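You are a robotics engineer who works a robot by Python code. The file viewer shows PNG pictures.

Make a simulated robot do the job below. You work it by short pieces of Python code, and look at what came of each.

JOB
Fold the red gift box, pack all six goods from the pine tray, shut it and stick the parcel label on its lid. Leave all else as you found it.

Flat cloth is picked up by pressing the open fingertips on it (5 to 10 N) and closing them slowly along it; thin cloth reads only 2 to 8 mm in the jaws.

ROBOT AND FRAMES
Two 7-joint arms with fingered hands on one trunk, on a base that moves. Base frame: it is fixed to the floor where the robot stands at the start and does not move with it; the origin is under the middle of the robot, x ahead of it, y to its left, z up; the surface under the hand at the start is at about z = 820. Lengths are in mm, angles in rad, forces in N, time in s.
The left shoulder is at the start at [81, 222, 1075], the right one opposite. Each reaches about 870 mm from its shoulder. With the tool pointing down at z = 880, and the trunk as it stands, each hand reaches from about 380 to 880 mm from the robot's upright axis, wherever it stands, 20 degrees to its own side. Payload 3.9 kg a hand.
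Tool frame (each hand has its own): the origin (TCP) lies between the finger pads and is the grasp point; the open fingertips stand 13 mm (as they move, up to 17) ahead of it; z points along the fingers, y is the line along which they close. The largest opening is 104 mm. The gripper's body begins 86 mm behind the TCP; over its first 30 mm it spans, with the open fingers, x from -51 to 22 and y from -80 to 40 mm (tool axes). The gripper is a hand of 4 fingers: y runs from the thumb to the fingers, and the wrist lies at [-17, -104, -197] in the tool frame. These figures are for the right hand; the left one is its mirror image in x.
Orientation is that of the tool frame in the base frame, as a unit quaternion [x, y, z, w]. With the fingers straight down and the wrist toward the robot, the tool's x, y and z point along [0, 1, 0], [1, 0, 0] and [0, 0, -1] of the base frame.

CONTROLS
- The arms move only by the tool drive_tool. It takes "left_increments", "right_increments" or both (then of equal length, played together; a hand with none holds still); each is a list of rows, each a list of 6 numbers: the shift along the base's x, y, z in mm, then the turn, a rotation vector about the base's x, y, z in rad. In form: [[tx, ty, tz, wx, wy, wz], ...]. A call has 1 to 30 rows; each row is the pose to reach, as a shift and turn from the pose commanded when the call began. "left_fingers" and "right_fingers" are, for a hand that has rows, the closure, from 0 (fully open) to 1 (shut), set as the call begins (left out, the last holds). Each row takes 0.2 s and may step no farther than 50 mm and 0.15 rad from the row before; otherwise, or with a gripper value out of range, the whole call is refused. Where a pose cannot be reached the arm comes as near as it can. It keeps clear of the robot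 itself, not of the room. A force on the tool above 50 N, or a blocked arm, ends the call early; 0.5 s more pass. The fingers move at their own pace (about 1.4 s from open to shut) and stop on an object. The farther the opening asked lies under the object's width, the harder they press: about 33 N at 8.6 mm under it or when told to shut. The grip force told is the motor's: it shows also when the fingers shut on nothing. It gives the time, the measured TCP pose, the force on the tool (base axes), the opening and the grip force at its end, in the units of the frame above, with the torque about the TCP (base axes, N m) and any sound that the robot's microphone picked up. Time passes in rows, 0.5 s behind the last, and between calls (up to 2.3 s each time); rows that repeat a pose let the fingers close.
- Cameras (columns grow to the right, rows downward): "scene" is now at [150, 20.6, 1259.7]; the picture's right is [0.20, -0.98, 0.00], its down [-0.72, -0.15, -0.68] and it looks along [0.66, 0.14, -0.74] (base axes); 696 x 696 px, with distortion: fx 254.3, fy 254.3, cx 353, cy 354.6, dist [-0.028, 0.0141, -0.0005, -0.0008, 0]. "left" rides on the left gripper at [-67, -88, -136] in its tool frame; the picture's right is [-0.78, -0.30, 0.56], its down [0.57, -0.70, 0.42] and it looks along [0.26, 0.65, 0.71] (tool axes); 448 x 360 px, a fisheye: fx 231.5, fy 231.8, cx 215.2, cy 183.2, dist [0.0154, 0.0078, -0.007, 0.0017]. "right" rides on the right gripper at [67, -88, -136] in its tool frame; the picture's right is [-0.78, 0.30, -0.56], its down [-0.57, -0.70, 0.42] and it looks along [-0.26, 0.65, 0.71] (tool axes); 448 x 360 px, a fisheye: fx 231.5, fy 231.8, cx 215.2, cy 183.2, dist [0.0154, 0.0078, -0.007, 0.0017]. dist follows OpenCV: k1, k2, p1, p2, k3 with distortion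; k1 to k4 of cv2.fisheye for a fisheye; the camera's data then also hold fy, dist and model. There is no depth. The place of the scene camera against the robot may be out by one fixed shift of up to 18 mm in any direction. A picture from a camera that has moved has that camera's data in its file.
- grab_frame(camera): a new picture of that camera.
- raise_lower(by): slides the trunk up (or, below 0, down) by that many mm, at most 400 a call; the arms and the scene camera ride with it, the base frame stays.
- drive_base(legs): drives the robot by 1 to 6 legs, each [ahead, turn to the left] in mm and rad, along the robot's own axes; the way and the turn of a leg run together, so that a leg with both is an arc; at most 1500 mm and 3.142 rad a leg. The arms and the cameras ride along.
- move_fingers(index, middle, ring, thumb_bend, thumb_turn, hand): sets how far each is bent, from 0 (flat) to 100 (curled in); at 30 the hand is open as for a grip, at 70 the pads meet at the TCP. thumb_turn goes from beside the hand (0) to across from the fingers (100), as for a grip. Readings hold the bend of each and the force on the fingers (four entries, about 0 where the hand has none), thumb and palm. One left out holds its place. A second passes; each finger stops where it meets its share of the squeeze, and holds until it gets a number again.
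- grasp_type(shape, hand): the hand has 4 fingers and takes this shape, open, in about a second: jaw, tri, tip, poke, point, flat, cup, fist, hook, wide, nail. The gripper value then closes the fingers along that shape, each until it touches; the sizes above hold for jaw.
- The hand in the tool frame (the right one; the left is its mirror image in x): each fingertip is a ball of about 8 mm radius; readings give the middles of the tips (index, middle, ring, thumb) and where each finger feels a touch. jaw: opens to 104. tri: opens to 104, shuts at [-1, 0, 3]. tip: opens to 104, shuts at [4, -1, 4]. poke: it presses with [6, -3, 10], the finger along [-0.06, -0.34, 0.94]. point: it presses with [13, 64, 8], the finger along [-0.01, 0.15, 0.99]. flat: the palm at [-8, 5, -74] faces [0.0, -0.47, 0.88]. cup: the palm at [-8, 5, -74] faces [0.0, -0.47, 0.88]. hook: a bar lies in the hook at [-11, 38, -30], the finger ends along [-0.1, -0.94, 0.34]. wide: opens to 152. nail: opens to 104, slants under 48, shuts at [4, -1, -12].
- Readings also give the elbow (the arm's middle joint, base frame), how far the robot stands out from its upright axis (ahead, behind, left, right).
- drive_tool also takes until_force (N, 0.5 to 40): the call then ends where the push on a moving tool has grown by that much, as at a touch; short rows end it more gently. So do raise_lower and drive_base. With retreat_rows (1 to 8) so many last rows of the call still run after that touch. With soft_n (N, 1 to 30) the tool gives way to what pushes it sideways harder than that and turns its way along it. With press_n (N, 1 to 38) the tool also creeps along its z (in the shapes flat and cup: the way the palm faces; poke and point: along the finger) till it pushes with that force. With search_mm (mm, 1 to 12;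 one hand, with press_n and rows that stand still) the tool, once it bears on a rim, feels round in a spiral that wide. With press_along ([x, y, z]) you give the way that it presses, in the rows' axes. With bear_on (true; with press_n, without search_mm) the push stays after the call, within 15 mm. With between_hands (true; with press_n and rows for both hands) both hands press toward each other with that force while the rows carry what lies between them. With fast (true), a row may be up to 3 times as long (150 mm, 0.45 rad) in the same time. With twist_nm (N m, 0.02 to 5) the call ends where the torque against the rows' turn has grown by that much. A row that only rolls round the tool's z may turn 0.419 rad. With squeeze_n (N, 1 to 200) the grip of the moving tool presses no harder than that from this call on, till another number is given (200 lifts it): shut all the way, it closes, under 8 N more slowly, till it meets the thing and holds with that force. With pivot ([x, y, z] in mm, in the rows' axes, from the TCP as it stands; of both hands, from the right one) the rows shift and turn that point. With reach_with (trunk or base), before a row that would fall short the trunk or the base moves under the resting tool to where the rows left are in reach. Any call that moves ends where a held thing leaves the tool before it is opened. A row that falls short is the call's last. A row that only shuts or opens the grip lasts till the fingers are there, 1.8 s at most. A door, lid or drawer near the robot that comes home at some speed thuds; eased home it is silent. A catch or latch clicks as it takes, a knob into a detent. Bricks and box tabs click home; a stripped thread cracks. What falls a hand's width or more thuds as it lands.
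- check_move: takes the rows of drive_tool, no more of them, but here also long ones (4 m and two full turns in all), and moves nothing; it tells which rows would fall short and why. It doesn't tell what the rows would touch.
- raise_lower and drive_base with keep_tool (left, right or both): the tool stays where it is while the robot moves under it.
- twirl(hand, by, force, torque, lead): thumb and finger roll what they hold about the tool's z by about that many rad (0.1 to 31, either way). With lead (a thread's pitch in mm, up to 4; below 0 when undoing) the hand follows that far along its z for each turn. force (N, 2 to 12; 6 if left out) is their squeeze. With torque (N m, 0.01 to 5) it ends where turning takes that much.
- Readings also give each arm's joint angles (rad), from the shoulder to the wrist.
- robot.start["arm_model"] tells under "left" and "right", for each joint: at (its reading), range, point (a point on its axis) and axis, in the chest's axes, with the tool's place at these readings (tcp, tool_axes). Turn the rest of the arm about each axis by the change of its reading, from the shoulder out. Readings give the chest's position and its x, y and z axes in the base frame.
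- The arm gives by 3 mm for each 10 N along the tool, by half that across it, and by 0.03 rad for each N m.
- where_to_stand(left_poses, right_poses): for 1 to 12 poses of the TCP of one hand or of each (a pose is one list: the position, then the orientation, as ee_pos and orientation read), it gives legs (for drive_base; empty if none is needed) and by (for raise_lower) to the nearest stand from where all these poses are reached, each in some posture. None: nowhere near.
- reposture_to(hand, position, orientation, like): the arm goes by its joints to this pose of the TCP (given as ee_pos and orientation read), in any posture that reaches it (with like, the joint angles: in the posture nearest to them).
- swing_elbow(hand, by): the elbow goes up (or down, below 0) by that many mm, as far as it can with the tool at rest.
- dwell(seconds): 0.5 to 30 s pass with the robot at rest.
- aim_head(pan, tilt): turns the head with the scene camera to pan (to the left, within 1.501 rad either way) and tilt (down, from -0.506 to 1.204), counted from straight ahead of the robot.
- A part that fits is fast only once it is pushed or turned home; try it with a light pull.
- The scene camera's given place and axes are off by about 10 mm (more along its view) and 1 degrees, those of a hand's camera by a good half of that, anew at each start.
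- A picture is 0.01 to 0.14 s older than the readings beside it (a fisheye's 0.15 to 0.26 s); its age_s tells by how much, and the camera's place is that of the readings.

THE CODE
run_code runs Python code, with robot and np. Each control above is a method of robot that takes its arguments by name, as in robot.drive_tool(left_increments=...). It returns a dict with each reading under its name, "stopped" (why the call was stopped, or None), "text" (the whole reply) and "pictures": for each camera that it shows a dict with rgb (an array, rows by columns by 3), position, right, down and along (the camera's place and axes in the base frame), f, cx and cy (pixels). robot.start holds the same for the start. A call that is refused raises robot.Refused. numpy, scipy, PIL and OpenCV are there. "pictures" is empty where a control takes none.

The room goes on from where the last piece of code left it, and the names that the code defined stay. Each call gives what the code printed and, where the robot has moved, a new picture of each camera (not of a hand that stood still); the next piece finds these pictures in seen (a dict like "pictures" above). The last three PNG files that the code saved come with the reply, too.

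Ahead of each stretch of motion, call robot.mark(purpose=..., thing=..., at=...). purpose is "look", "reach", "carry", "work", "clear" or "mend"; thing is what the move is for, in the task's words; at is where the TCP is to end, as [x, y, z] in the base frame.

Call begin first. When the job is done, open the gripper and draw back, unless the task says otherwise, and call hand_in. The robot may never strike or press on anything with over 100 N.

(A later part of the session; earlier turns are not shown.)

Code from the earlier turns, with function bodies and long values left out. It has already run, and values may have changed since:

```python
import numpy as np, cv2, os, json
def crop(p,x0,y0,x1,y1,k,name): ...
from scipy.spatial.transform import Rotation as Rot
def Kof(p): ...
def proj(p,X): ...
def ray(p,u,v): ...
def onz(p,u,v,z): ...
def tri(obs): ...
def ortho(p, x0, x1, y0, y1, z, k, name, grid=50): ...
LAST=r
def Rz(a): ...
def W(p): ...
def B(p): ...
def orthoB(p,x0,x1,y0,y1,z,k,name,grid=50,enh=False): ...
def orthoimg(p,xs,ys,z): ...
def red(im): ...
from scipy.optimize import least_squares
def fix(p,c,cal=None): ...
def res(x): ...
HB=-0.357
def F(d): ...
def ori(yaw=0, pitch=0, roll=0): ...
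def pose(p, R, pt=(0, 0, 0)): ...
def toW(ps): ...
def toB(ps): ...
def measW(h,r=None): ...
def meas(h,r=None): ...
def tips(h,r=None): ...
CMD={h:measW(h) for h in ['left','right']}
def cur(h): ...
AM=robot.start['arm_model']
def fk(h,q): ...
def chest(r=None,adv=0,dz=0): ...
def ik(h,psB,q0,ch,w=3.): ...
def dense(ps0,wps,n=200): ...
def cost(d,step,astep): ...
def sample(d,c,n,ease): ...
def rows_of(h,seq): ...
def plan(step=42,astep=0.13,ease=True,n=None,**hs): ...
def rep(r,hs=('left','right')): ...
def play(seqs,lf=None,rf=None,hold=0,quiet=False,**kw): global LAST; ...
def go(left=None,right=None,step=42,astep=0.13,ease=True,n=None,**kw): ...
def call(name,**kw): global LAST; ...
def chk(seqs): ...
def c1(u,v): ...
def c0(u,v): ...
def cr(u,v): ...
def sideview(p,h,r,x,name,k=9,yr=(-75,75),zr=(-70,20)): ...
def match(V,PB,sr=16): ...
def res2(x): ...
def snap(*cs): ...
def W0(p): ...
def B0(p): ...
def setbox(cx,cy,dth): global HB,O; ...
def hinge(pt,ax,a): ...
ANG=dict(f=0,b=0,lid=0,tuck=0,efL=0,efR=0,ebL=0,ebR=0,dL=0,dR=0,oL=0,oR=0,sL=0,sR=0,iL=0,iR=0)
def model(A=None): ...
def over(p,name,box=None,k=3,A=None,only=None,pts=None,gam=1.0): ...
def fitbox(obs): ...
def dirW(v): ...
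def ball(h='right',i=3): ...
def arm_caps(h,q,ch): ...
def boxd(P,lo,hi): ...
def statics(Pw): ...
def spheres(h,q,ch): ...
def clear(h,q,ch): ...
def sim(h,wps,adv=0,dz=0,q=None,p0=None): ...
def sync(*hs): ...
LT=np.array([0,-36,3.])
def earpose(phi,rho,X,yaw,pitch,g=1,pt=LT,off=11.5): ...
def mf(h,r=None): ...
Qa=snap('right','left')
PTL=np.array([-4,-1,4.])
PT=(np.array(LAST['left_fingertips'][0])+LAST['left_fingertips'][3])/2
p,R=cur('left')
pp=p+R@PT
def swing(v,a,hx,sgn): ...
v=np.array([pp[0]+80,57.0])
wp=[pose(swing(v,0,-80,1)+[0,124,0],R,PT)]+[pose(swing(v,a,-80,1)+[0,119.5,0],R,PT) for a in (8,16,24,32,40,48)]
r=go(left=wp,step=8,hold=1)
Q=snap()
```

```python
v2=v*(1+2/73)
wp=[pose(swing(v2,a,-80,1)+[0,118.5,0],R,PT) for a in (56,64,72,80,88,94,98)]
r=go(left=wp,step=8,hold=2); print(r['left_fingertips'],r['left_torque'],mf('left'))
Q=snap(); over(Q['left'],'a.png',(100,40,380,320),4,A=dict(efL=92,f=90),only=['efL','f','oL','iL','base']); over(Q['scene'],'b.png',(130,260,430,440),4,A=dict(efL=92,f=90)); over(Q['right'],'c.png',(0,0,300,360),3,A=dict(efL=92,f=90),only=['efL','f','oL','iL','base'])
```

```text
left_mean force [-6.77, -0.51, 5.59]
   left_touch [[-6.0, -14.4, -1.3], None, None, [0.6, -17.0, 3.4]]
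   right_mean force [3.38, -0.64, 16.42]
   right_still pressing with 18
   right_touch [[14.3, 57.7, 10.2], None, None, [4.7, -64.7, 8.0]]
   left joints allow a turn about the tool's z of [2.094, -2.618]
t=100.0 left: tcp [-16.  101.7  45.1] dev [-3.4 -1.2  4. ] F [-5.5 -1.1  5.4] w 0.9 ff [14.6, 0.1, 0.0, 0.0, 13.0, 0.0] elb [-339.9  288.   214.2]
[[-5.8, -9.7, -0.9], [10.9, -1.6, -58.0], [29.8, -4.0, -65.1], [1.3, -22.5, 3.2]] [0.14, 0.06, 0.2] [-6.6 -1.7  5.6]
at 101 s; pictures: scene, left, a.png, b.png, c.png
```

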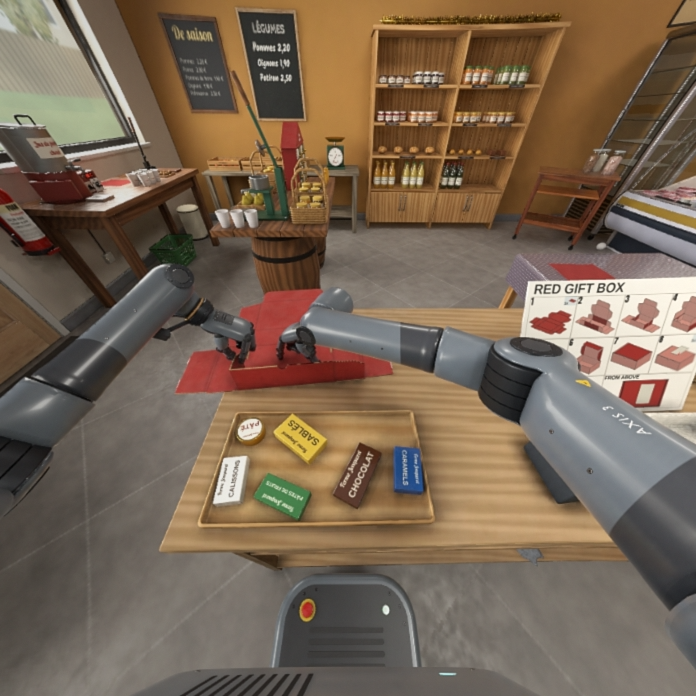

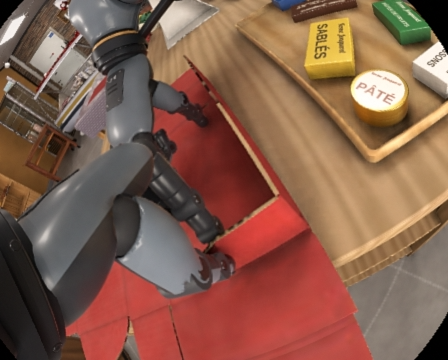

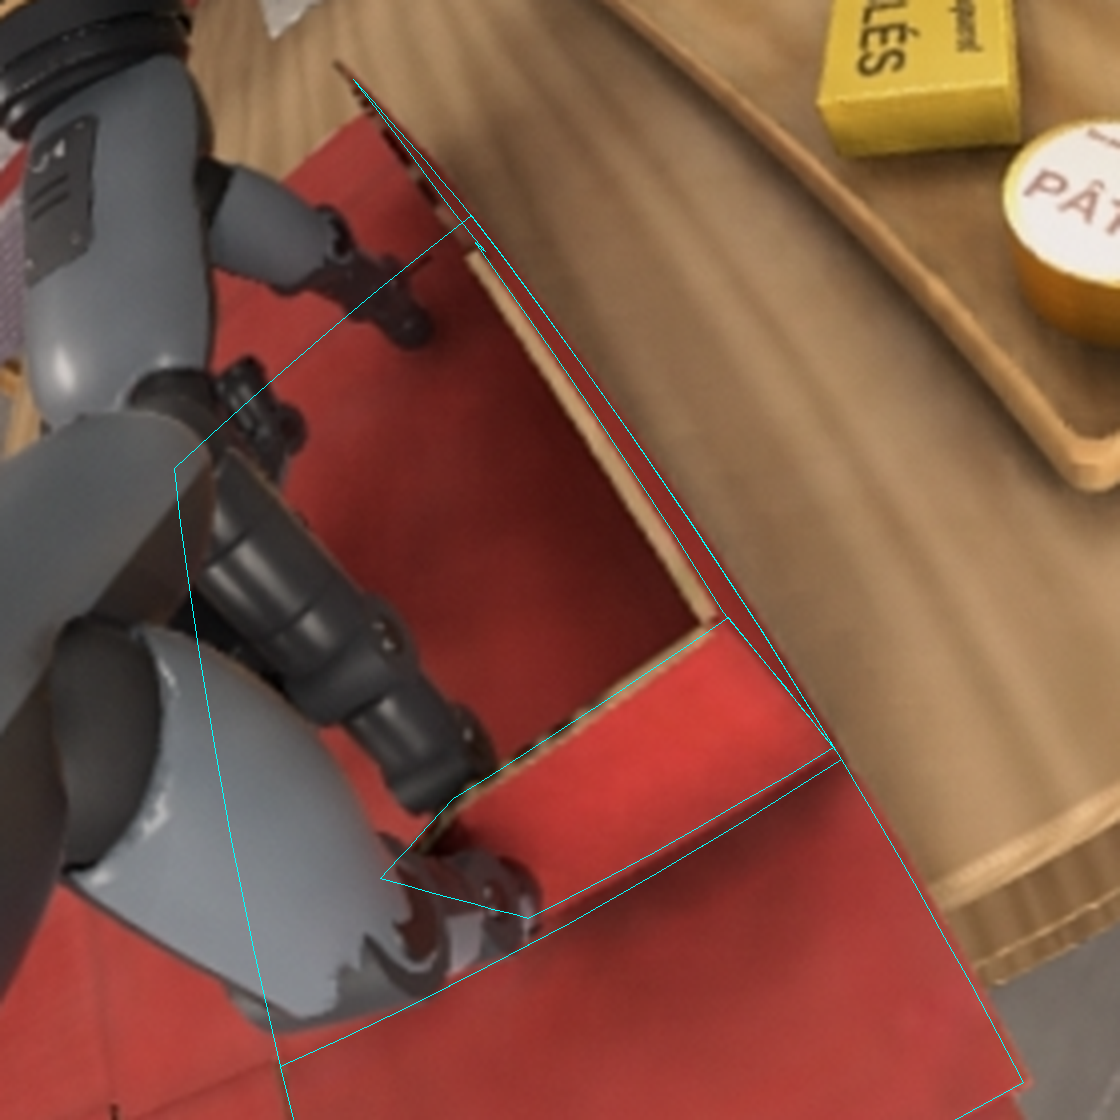

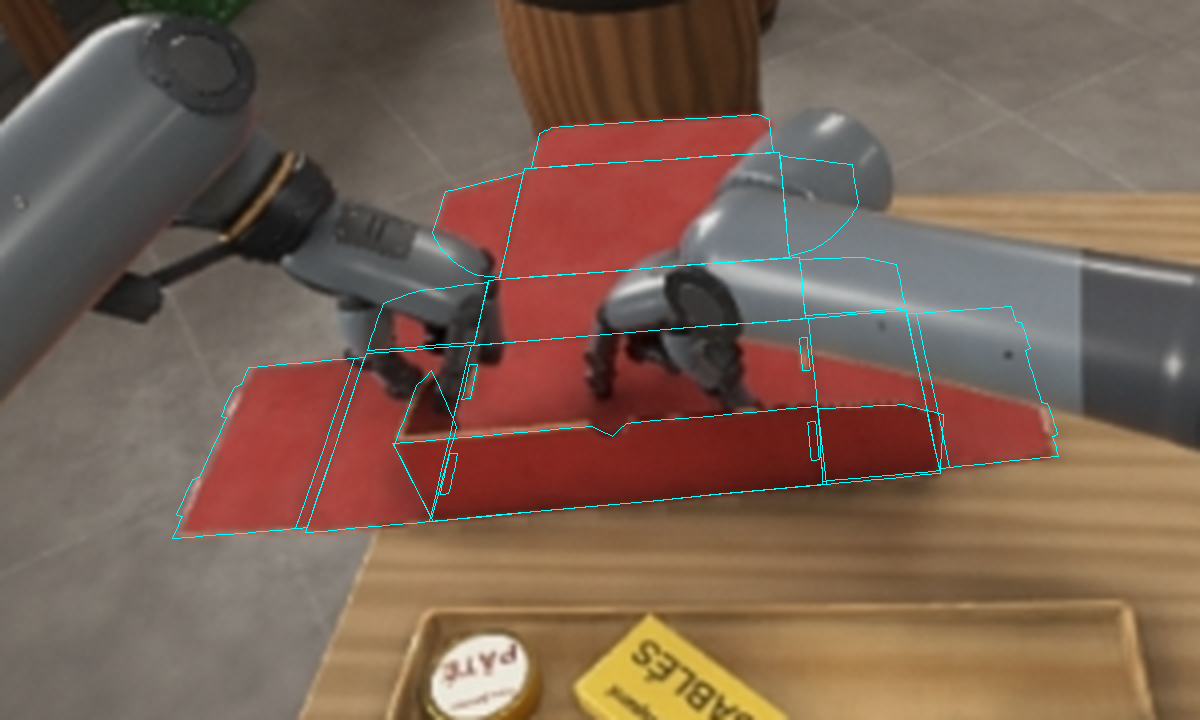

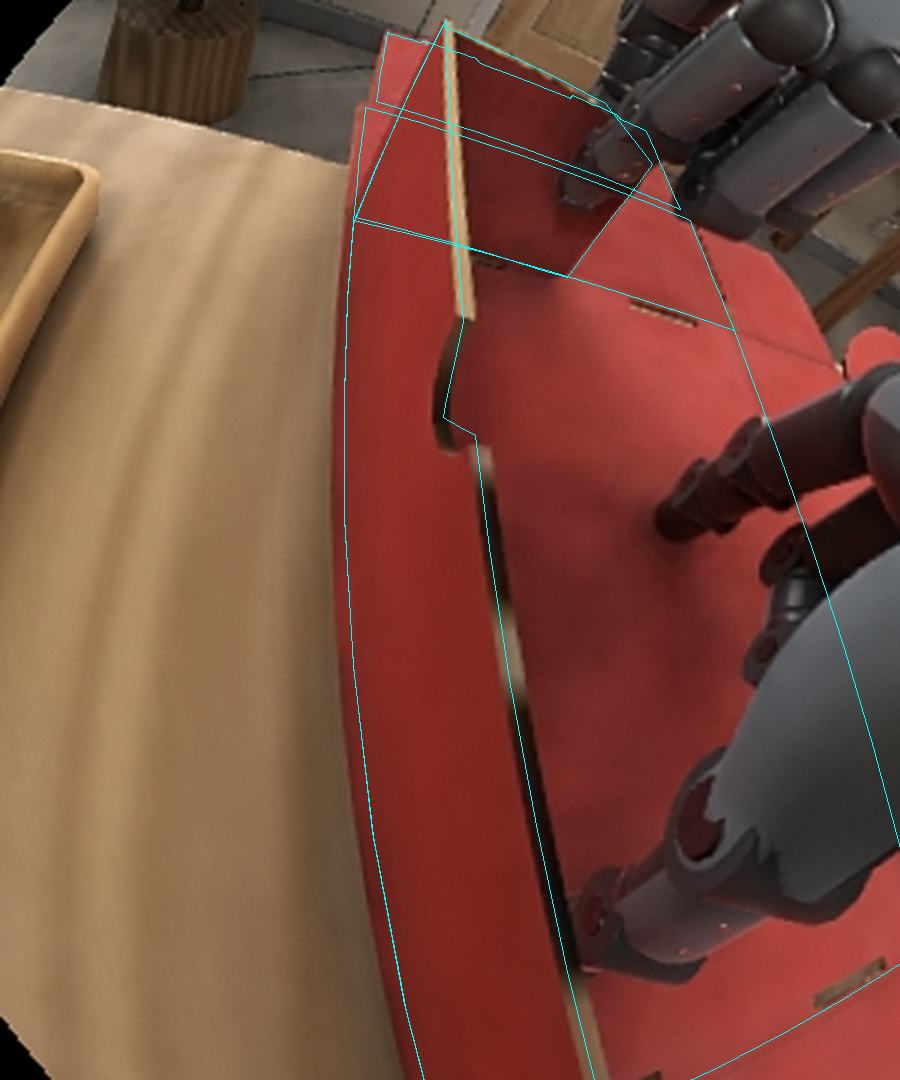

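```python
pc,R=cur('left')
r=play({'left':[(pc+[-0.5,-4,0.5],R),(pc+[-1.5,-9,1.5],R)]},quiet=True)
robot.mark(purpose="clear",thing="front ear of the red gift box",at=W([10,150,110]).tolist())
p,_=cur('left')
r=play({'left':[(p+[-2,2,2],R),(p+[-3,6,4],R),(p+[-3,10,6],R)]+[(p+d,R) for d in ([0,14,25],[8,25,48],[20,40,62])]},lf=0.47)
Q=snap(); over(Q['left'],'a.png',(100,40,380,320),4,A=dict(efL=92,f=80),only=['efL','f','oL','iL','base']); over(Q['scene'],'b.png',(130,260,430,440),4,A=dict(efL=92,f=80)); over(Q['right'],'c.png',(0,0,300,360),3,A=dict(efL=92,f=80),only=['efL','f','oL','iL','base'])
```

```text
right_still pressing with 18
   right_touch [[14.7, 58.0, 10.2], None, None, [4.3, -64.5, 8.0]]
   left joints allow a turn about the tool's z of [0.873, -2.618]
t=105.9 left: tcp [  3.1 134.2 103.5] dev [-2.8  0.4 -1.1] F [ 0.2 -0.6 -0.1] w 57.4 ff [0.1, 0.0, 0.0, 0.1, 0.0, 0.0] elb [-322.4  290.6  244.6]
at 107 s; pictures: scene, left, a.png, b.png, c.png
```

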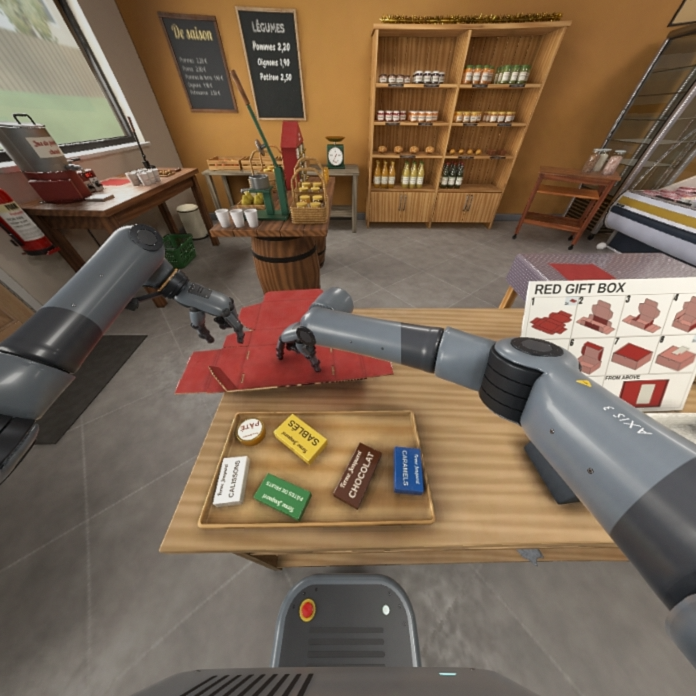

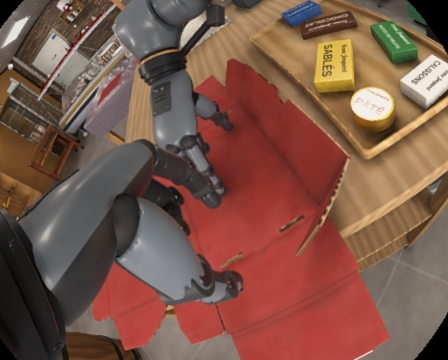

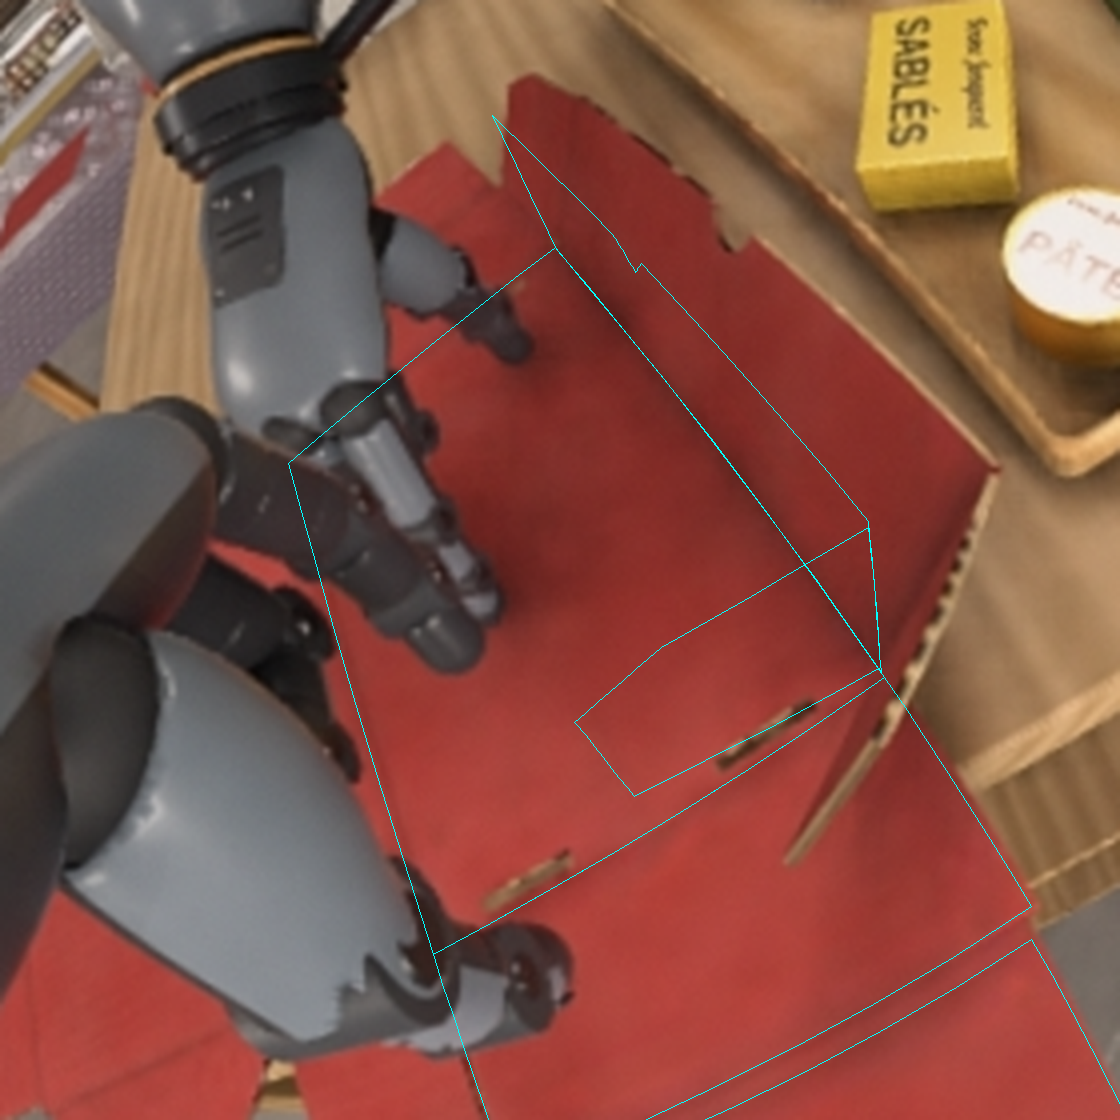

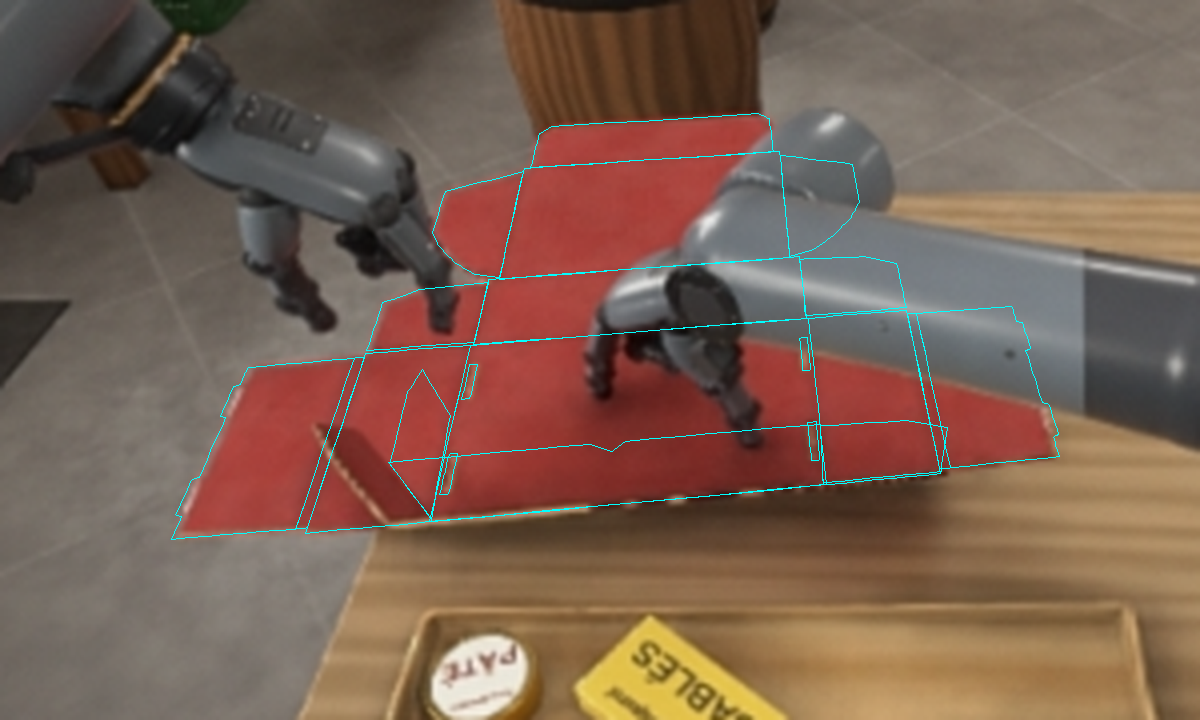

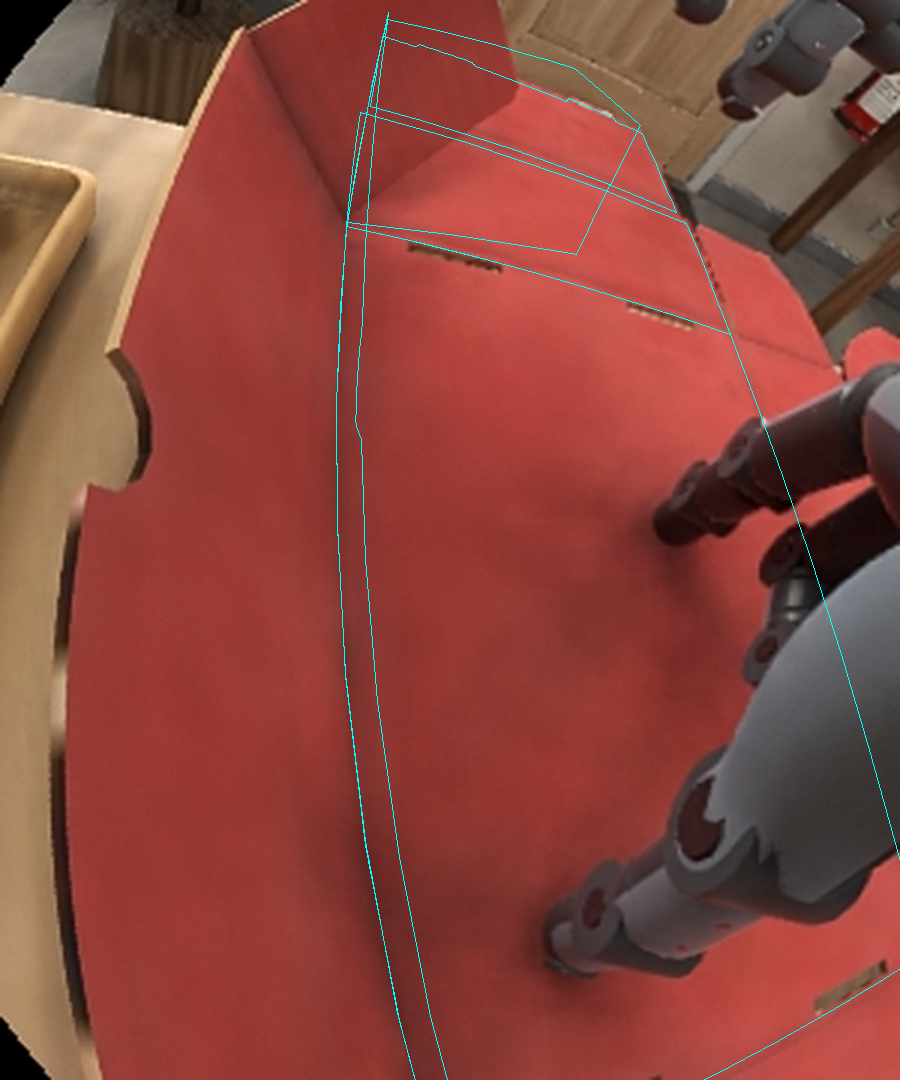

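```python
def edgefit(Qd,keys,panels,A0,free_pose=False,rng=12,it=3):
    # fit hinge angles by clicking: see fitang
    pass
def fitang(obs,keys,A0=None,pose=False):
    A0=A0 or {}
    def f(x):
        A={**A0,**dict(zip(keys,x))}; M=model(A); e=[]
        for p,u,v,n,i in obs:
            X=M[n][i]
            if pose: X=X@Rz(np.radians(x[-1])).T+[x[-3],x[-2],0]
            e.append(proj(p,W(X))-[u,v])
        return np.concatenate(e)
    s=least_squares(f,[A0.get(k,ANG[k]) for k in keys]+([0,0,0] if pose else [])); print(dict(zip(keys+['x','y','th'],np.round(s.x,1))),'res',s.fun); return s.x
def pk(p,box,k): return lambda u,v:(p,box[0]+u/k-.5,box[1]+v/k-.5)
a=pk(Q['left'],(100,40),4); b=pk(Q['scene'],(130,260),4); c=pk(Q['right'],(0,0),3)
fitang([(*a(997,468),'f',5),(*a(790,862),'efL',3),(*b(318,425),'efL',3),(*b(387,522),'f',5),(*c(243,30),'f',5),(*c(112,350),'f',4),(*c(85,487),'f',2)],['f','efL'],dict(f=50,efL=55))
Qo=Q; r=call('dwell',seconds=4); Q=snap()
over(Q['left'],'a.png',(100,40,380,320),4,A=dict(efL=55,f=50),only=['efL','f','oL','iL','base']); over(Qo['left'],'b.png',(100,40,380,320),4,A=dict(efL=55,f=50),only=['efL','f','oL','iL','base'])
```

```text
{'f': np.float64(53.6), 'efL': np.float64(55.1)} res [ -2.6   0.5  15.2 -26.4  -0.8  -1.8  -0.6  -0.4   4.6  -1.    8.7   1.1
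   9.5  -3.9]
at 114 s; pictures: scene, a.png, b.png
```

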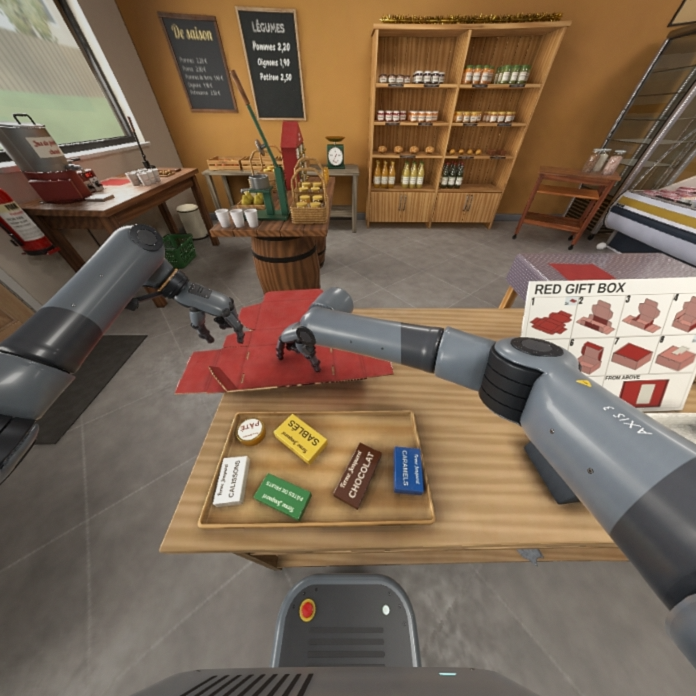

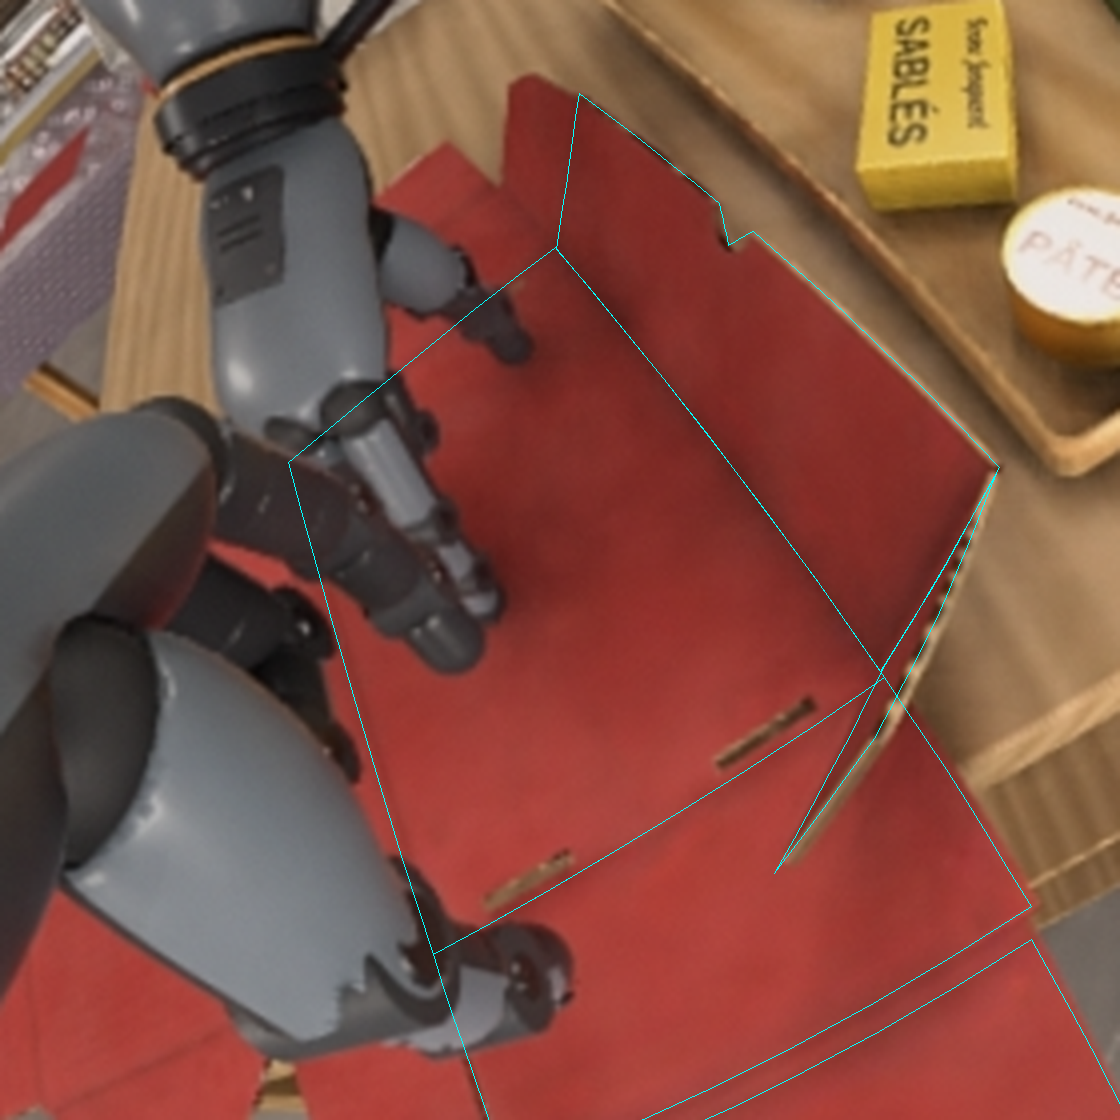

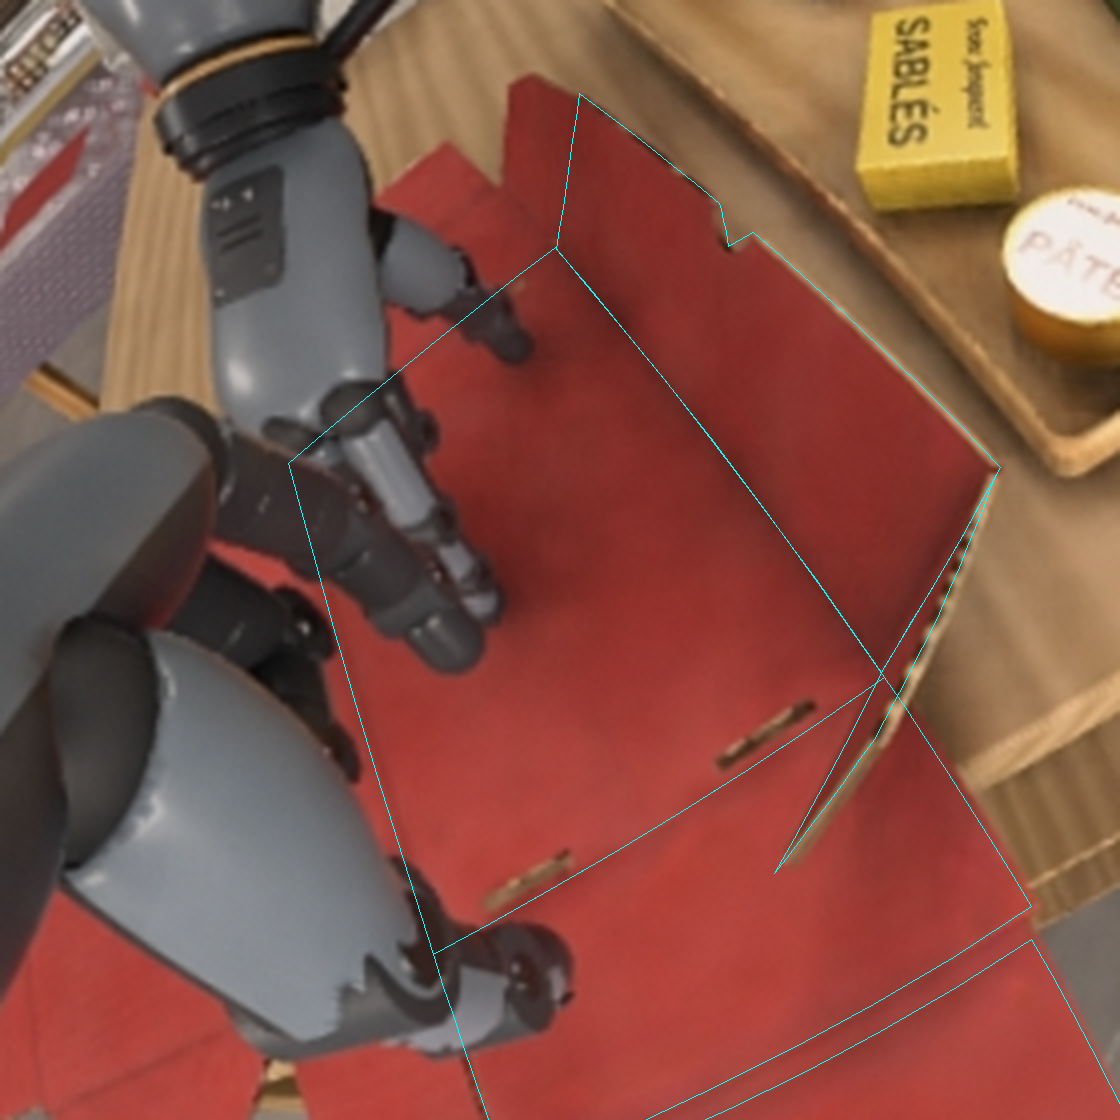

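```python
def level(yaw,roll,a,b):
    from scipy.optimize import brentq
    return ori(yaw,brentq(lambda p:(ori(yaw,p,roll)@(np.array(a)-b))[2],-30,30),roll)
Rh=level(80,-20,[11.7,57.5,2.8],np.array([0.2,-59.7,1.2]))
def wf(f,h,n,Y): t=np.radians(f); return np.array([-80-h*np.cos(t)+n*np.sin(t),Y,2+h*np.sin(t)+n*np.cos(t)])
sync('left')
wr=[pose([5,-35,32],ori(65,0,-8)),pose([32,-45,26],Rh),pose([32,-45,12],Rh)]
sim('right',wr)
Rj=ori(0,27)
wl=[pose([-50,190,115],ori(-45,15)),pose(wf(50,95,23,198),Rj),pose(wf(50,54,23,198),Rj),pose(wf(50,54,23,86),Rj),pose(wf(90,54,0,86),ori(0,0)),pose(wf(120,54,0,86),ori(0,-20)),pose(wf(155,54,0,86),ori(0,-48))]
sim('left',wl);
```

```text
right [  5. -35.  32.] err 0.0/0.0 q [1.28, 0.34, -1.3, 1.2, 1.33, -0.77, -0.21] elb0 [-256.5 -201.6  282.4] {}
right [ 32. -45.  26.] err 0.0/0.0 q [1.24, 0.34, -1.26, 1.14, 1.44, -0.68, -0.7] elb0 [-259.1 -204.2  273.4] {}
right [ 32. -45.  12.] err 0.0/0.0 q [1.23, 0.32, -1.26, 1.11, 1.44, -0.66, -0.73] elb0 [-261.2 -200.   267.2] {}
left [-50. 190. 115.] err 0.0/0.0 q [0.06, 0.97, 0.12, 1.96, 1.38, -1.09, -0.39] elb0 [-544.1  475.   187.2] {}
left [-123.4  198.    89.6] err 0.0/0.0 q [-0.37, 0.33, 0.02, 2.39, 0.06, -0.93, 0.31] elb0 [-662.9  320.1   81. ] {}
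left [-97.1 198.   58.2] err 0.0/0.0 q [-0.31, 0.31, 0.0, 2.26, 0.04, -0.85, 0.31] elb0 [-645.5  316.    75. ] {'goods': (55, 'fore2')}
left [-97.1  86.   58.2] err 0.0/0.0 q [-0.24, 0.09, -0.26, 2.22, -0.36, -0.92, 0.41] elb0 [-621.1  249.2   58.5] {'goods': (35, 'fore2'), 'table': (59, 'fore2')}
left [-80.  86.  56.] err 0.0/0.0 q [0.16, 0.11, -0.13, 2.06, -0.06, -1.58, 0.31] elb0 [-499.2  262.5   66.2] {'goods': (13, 'fore1'), 'table': (36, 'fore1')}
left [-53.   86.   48.8] err 0.0/0.0 q [0.47, 0.14, -0.03, 1.7, 0.1, -1.86, 0.29] elb0 [-412.9  266.6  103.7] {'goods': (7, 'fore1'), 'table': (29, 'upper')}
left [-31.1  86.   24.8] err 0.0/0.0 q [0.86, 0.21, 0.0, 0.96, 0.3, -1.98, 0.27] elb0 [-323.7  265.8  188. ] {'goods': (27, 'upper'), 'table': (45, 'palm')}
at 114 s; pictures: none, as the robot has not moved
```

```python
def swung(h,q,dz,ch=None):
    ch=ch or chest(); q=np.array(q); p,R,pts=fk(h,q); z=pts[3][2]+dz; rg=np.array(AM[h]['range'])
    def f(x):
        a,b,pp=fk(h,x); return np.r_[a-p,200*Rot.from_matrix(b@R.T).as_rotvec(),0.3*(pp[3][2]-z),0.5*(x-q)]
    return least_squares(f,np.clip(q,rg[:,0]+.021,rg[:,1]-.021),bounds=(rg[:,0]+.02,rg[:,1]-.02)).x
for dz in (60,110):
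    print(dz); sim('left',wl,q=swung('left',LAST['left_joint angles'],dz))
```

```text
60
left [-50. 190. 115.] err 0.0/0.0 q [0.45, 1.73, -0.65, 1.97, 2.08, -0.44, -0.54] elb0 [-534.3  518.5  390.7] {}
left [-123.4  198.    89.6] err 0.0/0.6 q [-0.45, 0.76, -0.05, 2.37, -0.03, -0.81, 0.8] elb0 [-679.1  422.3  148.4] {}
left [-97.1 198.   58.2] err 0.0/0.0 q [-0.36, 0.72, -0.11, 2.23, -0.07, -0.75, 0.8] elb0 [-657.9  414.9  132.9] {}
left [-97.1  86.   58.2] err 0.0/0.0 q [-0.18, 0.52, -0.39, 2.22, -0.36, -0.97, 0.86] elb0 [-611.   366.4   89.4] {'goods': (36, 'fore2')}
left [-80.  86.  56.] err 0.0/0.0 q [0.17, 0.54, -0.31, 2.11, 0.21, -1.53, 0.67] elb0 [-501.9  374.6  102. ] {'goods': (45, 'fore2')}
left [-53.   86.   48.8] err 0.0/0.0 q [0.46, 0.5, -0.27, 1.77, 0.48, -1.78, 0.59] elb0 [-420.1  357.9  130.5] {}
left [-31.1  86.   24.8] err 0.0/0.0 q [0.85, 0.42, -0.33, 1.04, 0.71, -1.93, 0.45] elb0 [-329.2  315.2  198.2] {'table': (45, 'palm')}
110
left [-50. 190. 115.] err 0.1/0.1 q [0.98, 1.79, -1.24, 1.97, 2.25, -0.38, -0.66] elb0 [-523.5  512.4  418.9] {}
left [-123.4  198.    89.6] err 0.0/1.0 q [-0.45, 0.78, -0.06, 2.37, -0.03, -0.81, 0.82] elb0 [-679.   425.7  151.6] {}
left [-97.1 198.   58.2] err 0.0/0.0 q [-0.36, 0.73, -0.12, 2.23, -0.08, -0.75, 0.82] elb0 [-657.8  418.2  135.7] {}
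left [-97.1  86.   58.2] err 0.0/0.0 q [-0.18, 0.54, -0.4, 2.22, -0.36, -0.97, 0.87] elb0 [-610.1  370.4   91.4] {'goods': (36, 'fore2')}
left [-80.  86.  56.] err 0.0/0.0 q [0.18, 0.56, -0.32, 2.11, 0.22, -1.52, 0.68] elb0 [-501.7  378.5  104.3] {'goods': (46, 'fore2')}
left [-53.   86.   48.8] err 0.0/0.0 q [0.46, 0.51, -0.28, 1.78, 0.5, -1.78, 0.6] elb0 [-420.2  361.2  132.3] {}
left [-31.1  86.   24.8] err 0.0/0.0 q [0.85, 0.42, -0.34, 1.05, 0.73, -1.93, 0.45] elb0 [-329.3  316.9  199.1] {'table': (45, 'palm')}
at 114 s; pictures: none, as the robot has not moved
```

```python
Rj=ori(0,24)
robot.mark(purpose="reach",thing="front wall of the red gift box",at=W(wf(50,54,23,198)).tolist())
r=call('grasp_type',shape='jaw',hand='left')
r=call('swing_elbow',hand='left',by=50); print(B0(r['left_elbow'])); sync('left')
CMD['right']=toW((meas('right')[0]-[0,0,5],meas('right')[1]))
p,R=meas('right')
r=go(left=[pose([-50,190,120],ori(-45,12)),pose(wf(50,95,23,198),Rj),pose(wf(50,54,23,198),Rj)],right=[(p+[2,0,14],R),pose([15,-38,30],ori(68,0,-10)),pose([32,-45,22],Rh)],lf=0.42)
print(tips('right')[[0,3]]); sync('right'); p,R=cur('right'); dz=tips('right')[[0,3],2].mean()-9
r=play({'right':[(p-[0,0,min(dz,z)],R) for z in (5,10,15,20,20,20)]},press_n=20,bear_on=True); print(tips('right')[[0,3]],tips('left'))
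Q=snap(); over(Q['left'],'a.png',(100,40,380,320),4,A=dict(efL=54,f=50),only=['efL','f','oL','iL','base']); over(Q['scene'],'b.png',(130,260,430,440),4,A=dict(efL=54,f=50))
```

```text
[-377.8  452.6  295.2]
   right_touch [[13.9, 58.3, 8.1], None, None, None]
   left joints allow a turn about the tool's z of [5.76, -1.571]
   right joints allow a turn about the tool's z of [2.094, -0.524]
t=120.2 left: tcp [-94.3 197.4  57. ] dev [ 2.8 -0.6 -1.2] F [-0.4  0.7 -0.3] w 60.0 ff [0.0, 0.0, 0.0, 0.0, 0.1, 0.0] elb [-540.9  416.6  270.3]
t=120.2 right: tcp [ 31.8 -47.   14.3] dev [-0.2 -2.  -7.7] F [-0.5 -0.2  1.7] w 101.4 ff [1.4, 0.0, 0.1, 0.0, 0.1, 0.0] elb [-315.8 -351.3  268.2]
[[  30.4   12.5    9. ]
 [  22.1 -106.1   12.5]]
   left_mean force [0.17, -0.32, -0.26]
   right_mean force [-4.91, -0.84, 15.87]
   right_still pressing with 20
   right_touch [[14.6, 59.3, 7.9], None, None, [3.0, -64.4, 7.2]]
   right joints allow a turn about the tool's z of [1.92, -0.349]
t=121.6 right: tcp [ 32.4 -46.1  12.8] dev [0. 0. 0.] F [-5.7 -3.2 18.6] w 101.8 ff [12.9, 0.0, 0.0, 0.1, 5.9, 0.0] elb [-313.5 -345.7  263.4]
[[  31.5   11.7    8.8]
 [  22.9 -106.4    9.1]] [[ -60.5  186.9   69.2]
 [ -59.9  207.9   69. ]
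 [ -61.5  229.2   72.6]
 [-131.4  197.1   39.5]]
at 122 s; pictures: scene, right, left, a.png, b.png
```

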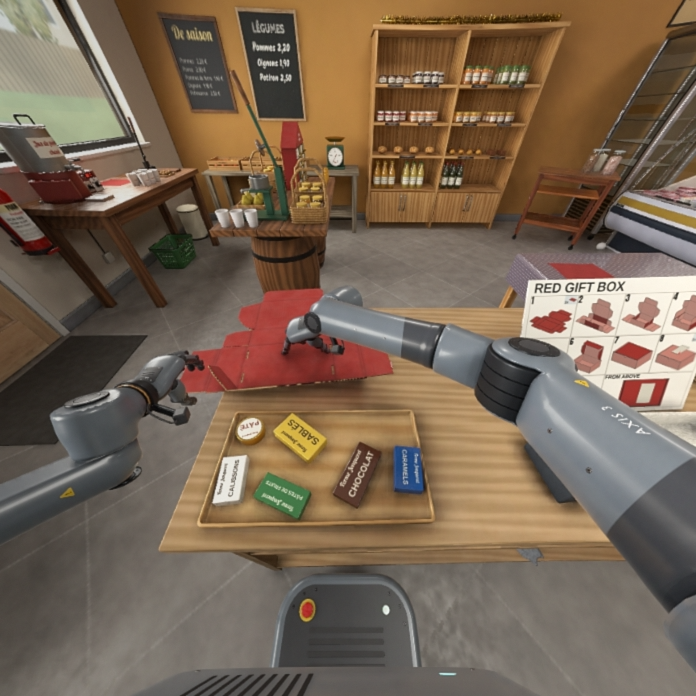

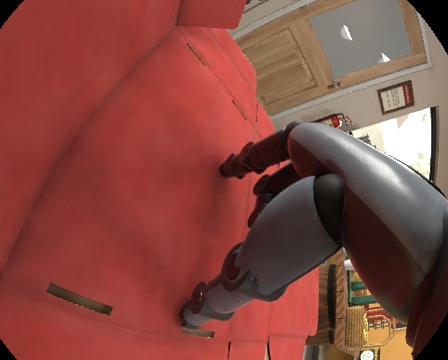

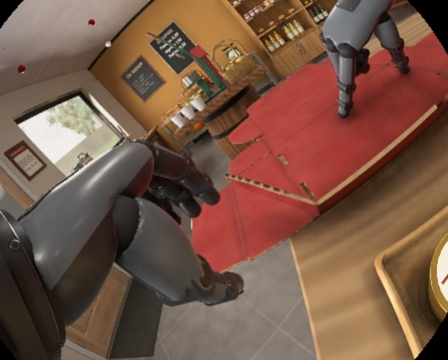

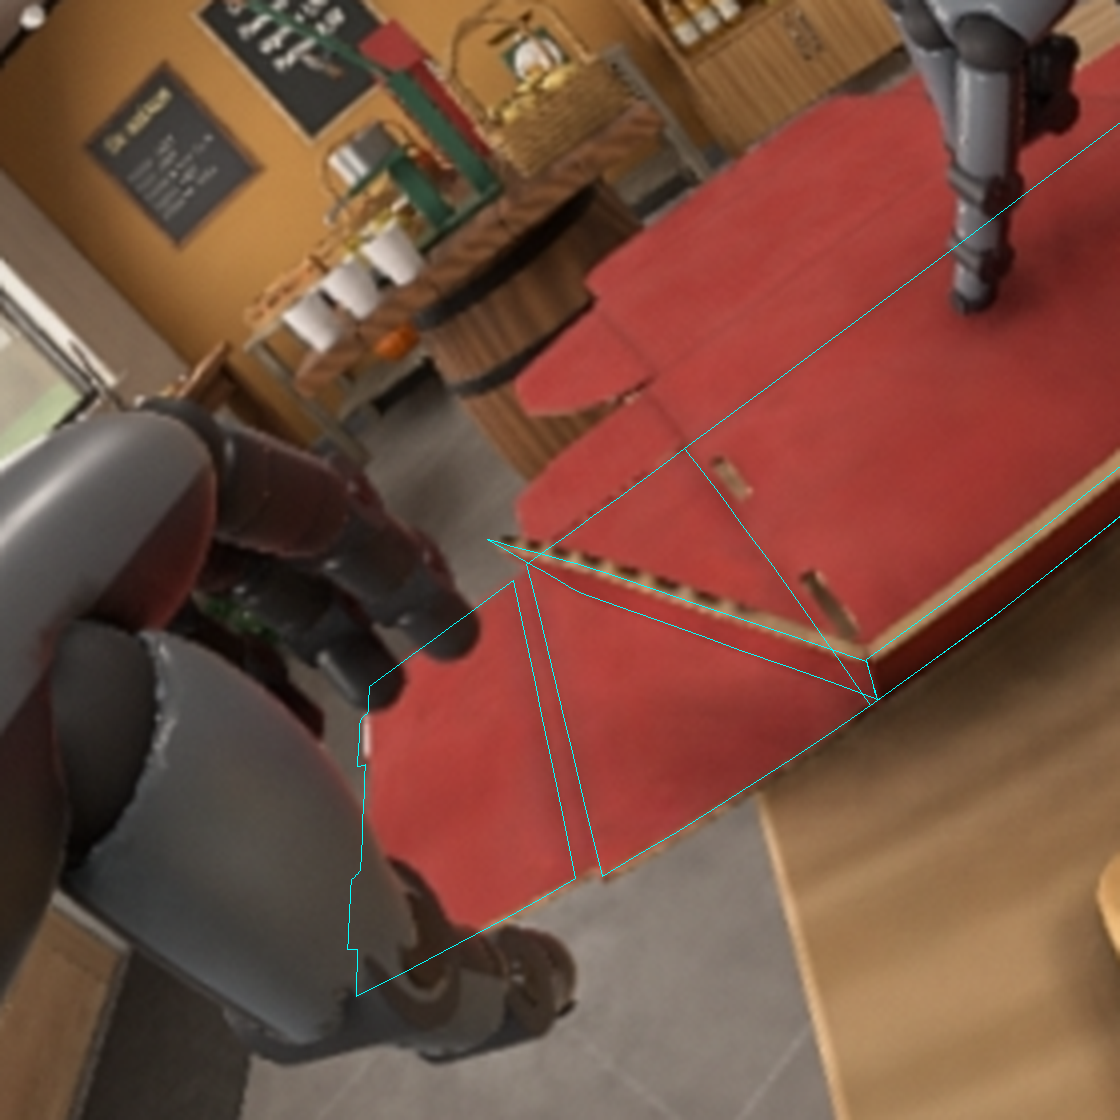

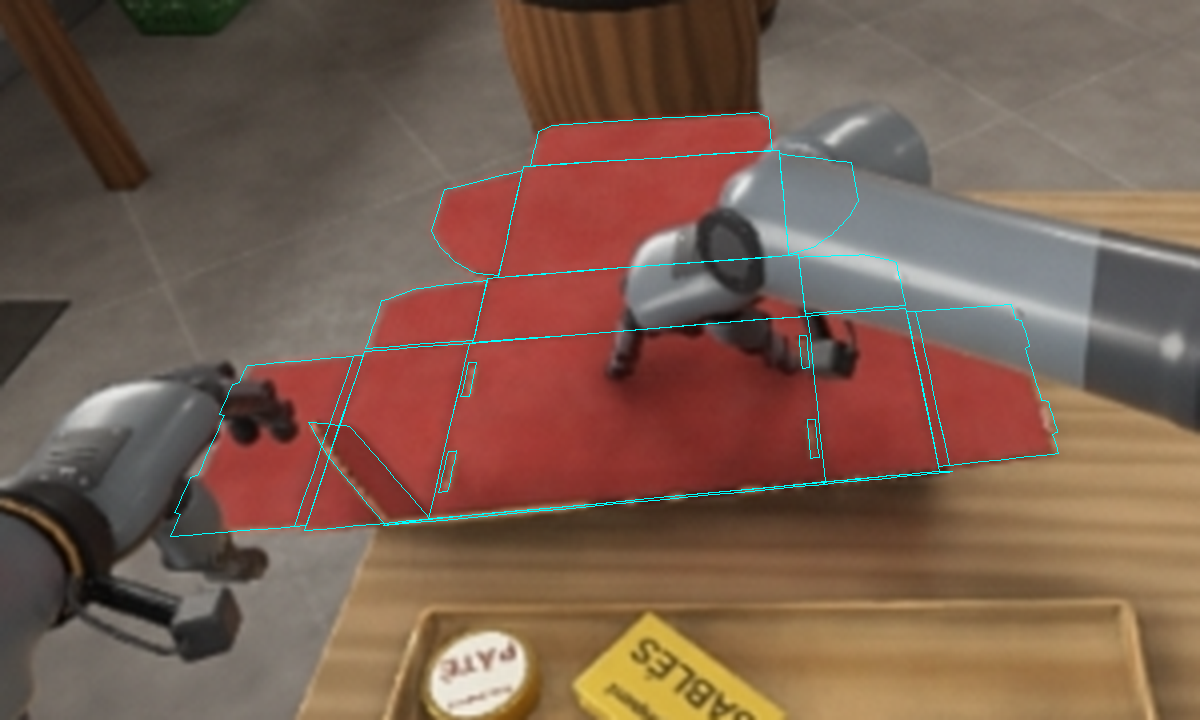

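```python
robot.mark(purpose="work",thing="front wall of the red gift box",at=W(wf(150,54,0,97)).tolist())
p,R=cur('left')
r=go(left=[(p+[0,-45,0],R),(p+[-4,-80,-1],R),(p+[-7,-101,-1],R)],step=16)
Q=snap('left'); over(Q['left'],'a.png',(100,40,380,320),4,A=dict(efL=130,f=52),only=['efL','f','oL','iL','base'])
r=play({'left':[cur('left')]*3},lf=1.0,squeeze_n=20); print(r['left_fingertips'],tips('left'))
Q=snap(); over(Q['left'],'b.png',(100,40,380,320),4,A=dict(efL=176,f=65),only=['efL','f','oL','iL','base']); crop(Q['right'],120,0,300,100,6,'c.png')
```

```text
left_touch [[-16.1, 33.4, 5.4], None, None, None]
   right_still pressing with 20
   right_touch [[13.5, 59.0, 6.9], None, None, [1.9, -62.9, 8.0]]
   left joints allow a turn about the tool's z of [1.047, -1.745]
t=124.4 left: tcp [-102.7   95.    55.3] dev [ 1.4 -2.  -1.9] F [0.4 1.8 0.7] w 60.0 ff [0.5, 0.0, 0.1, 0.0, 0.0, 0.0] elb [-494.8  380.4  203.2]
   left_mean force [0.04, 0.53, -0.05]
   left_touch [[-15.4, 33.6, 4.7], None, None, None]
   right_mean force [-5.43, -2.09, 18.84]
   right_still pressing with 20
   right_touch [[14.3, 59.8, 6.7], None, None, [3.2, -66.1, 6.3]]
   left joints allow a turn about the tool's z of [1.047, -1.745]
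t=126.1 left: tcp [-102.6   95.    55.4] dev [ 1.5 -2.  -1.8] F [-0.5  0.7  0. ] w 41.2 ff [0.5, 0.0, 0.0, 0.0, 0.1, 0.1] elb [-494.8  380.4  203.2]
[[-9.6, 37.6, 4.2], [11.0, 14.6, 4.0], [29.8, 12.6, 0.4], [0.0, -32.5, 2.3]] [[ -66.5   85.3   66.8]
 [ -87.6  106.    57.7]
 [ -90.8  124.8   60.2]
 [-131.4   95.1   40.1]]
at 127 s; pictures: scene, left, a.png, b.png, c.png
```

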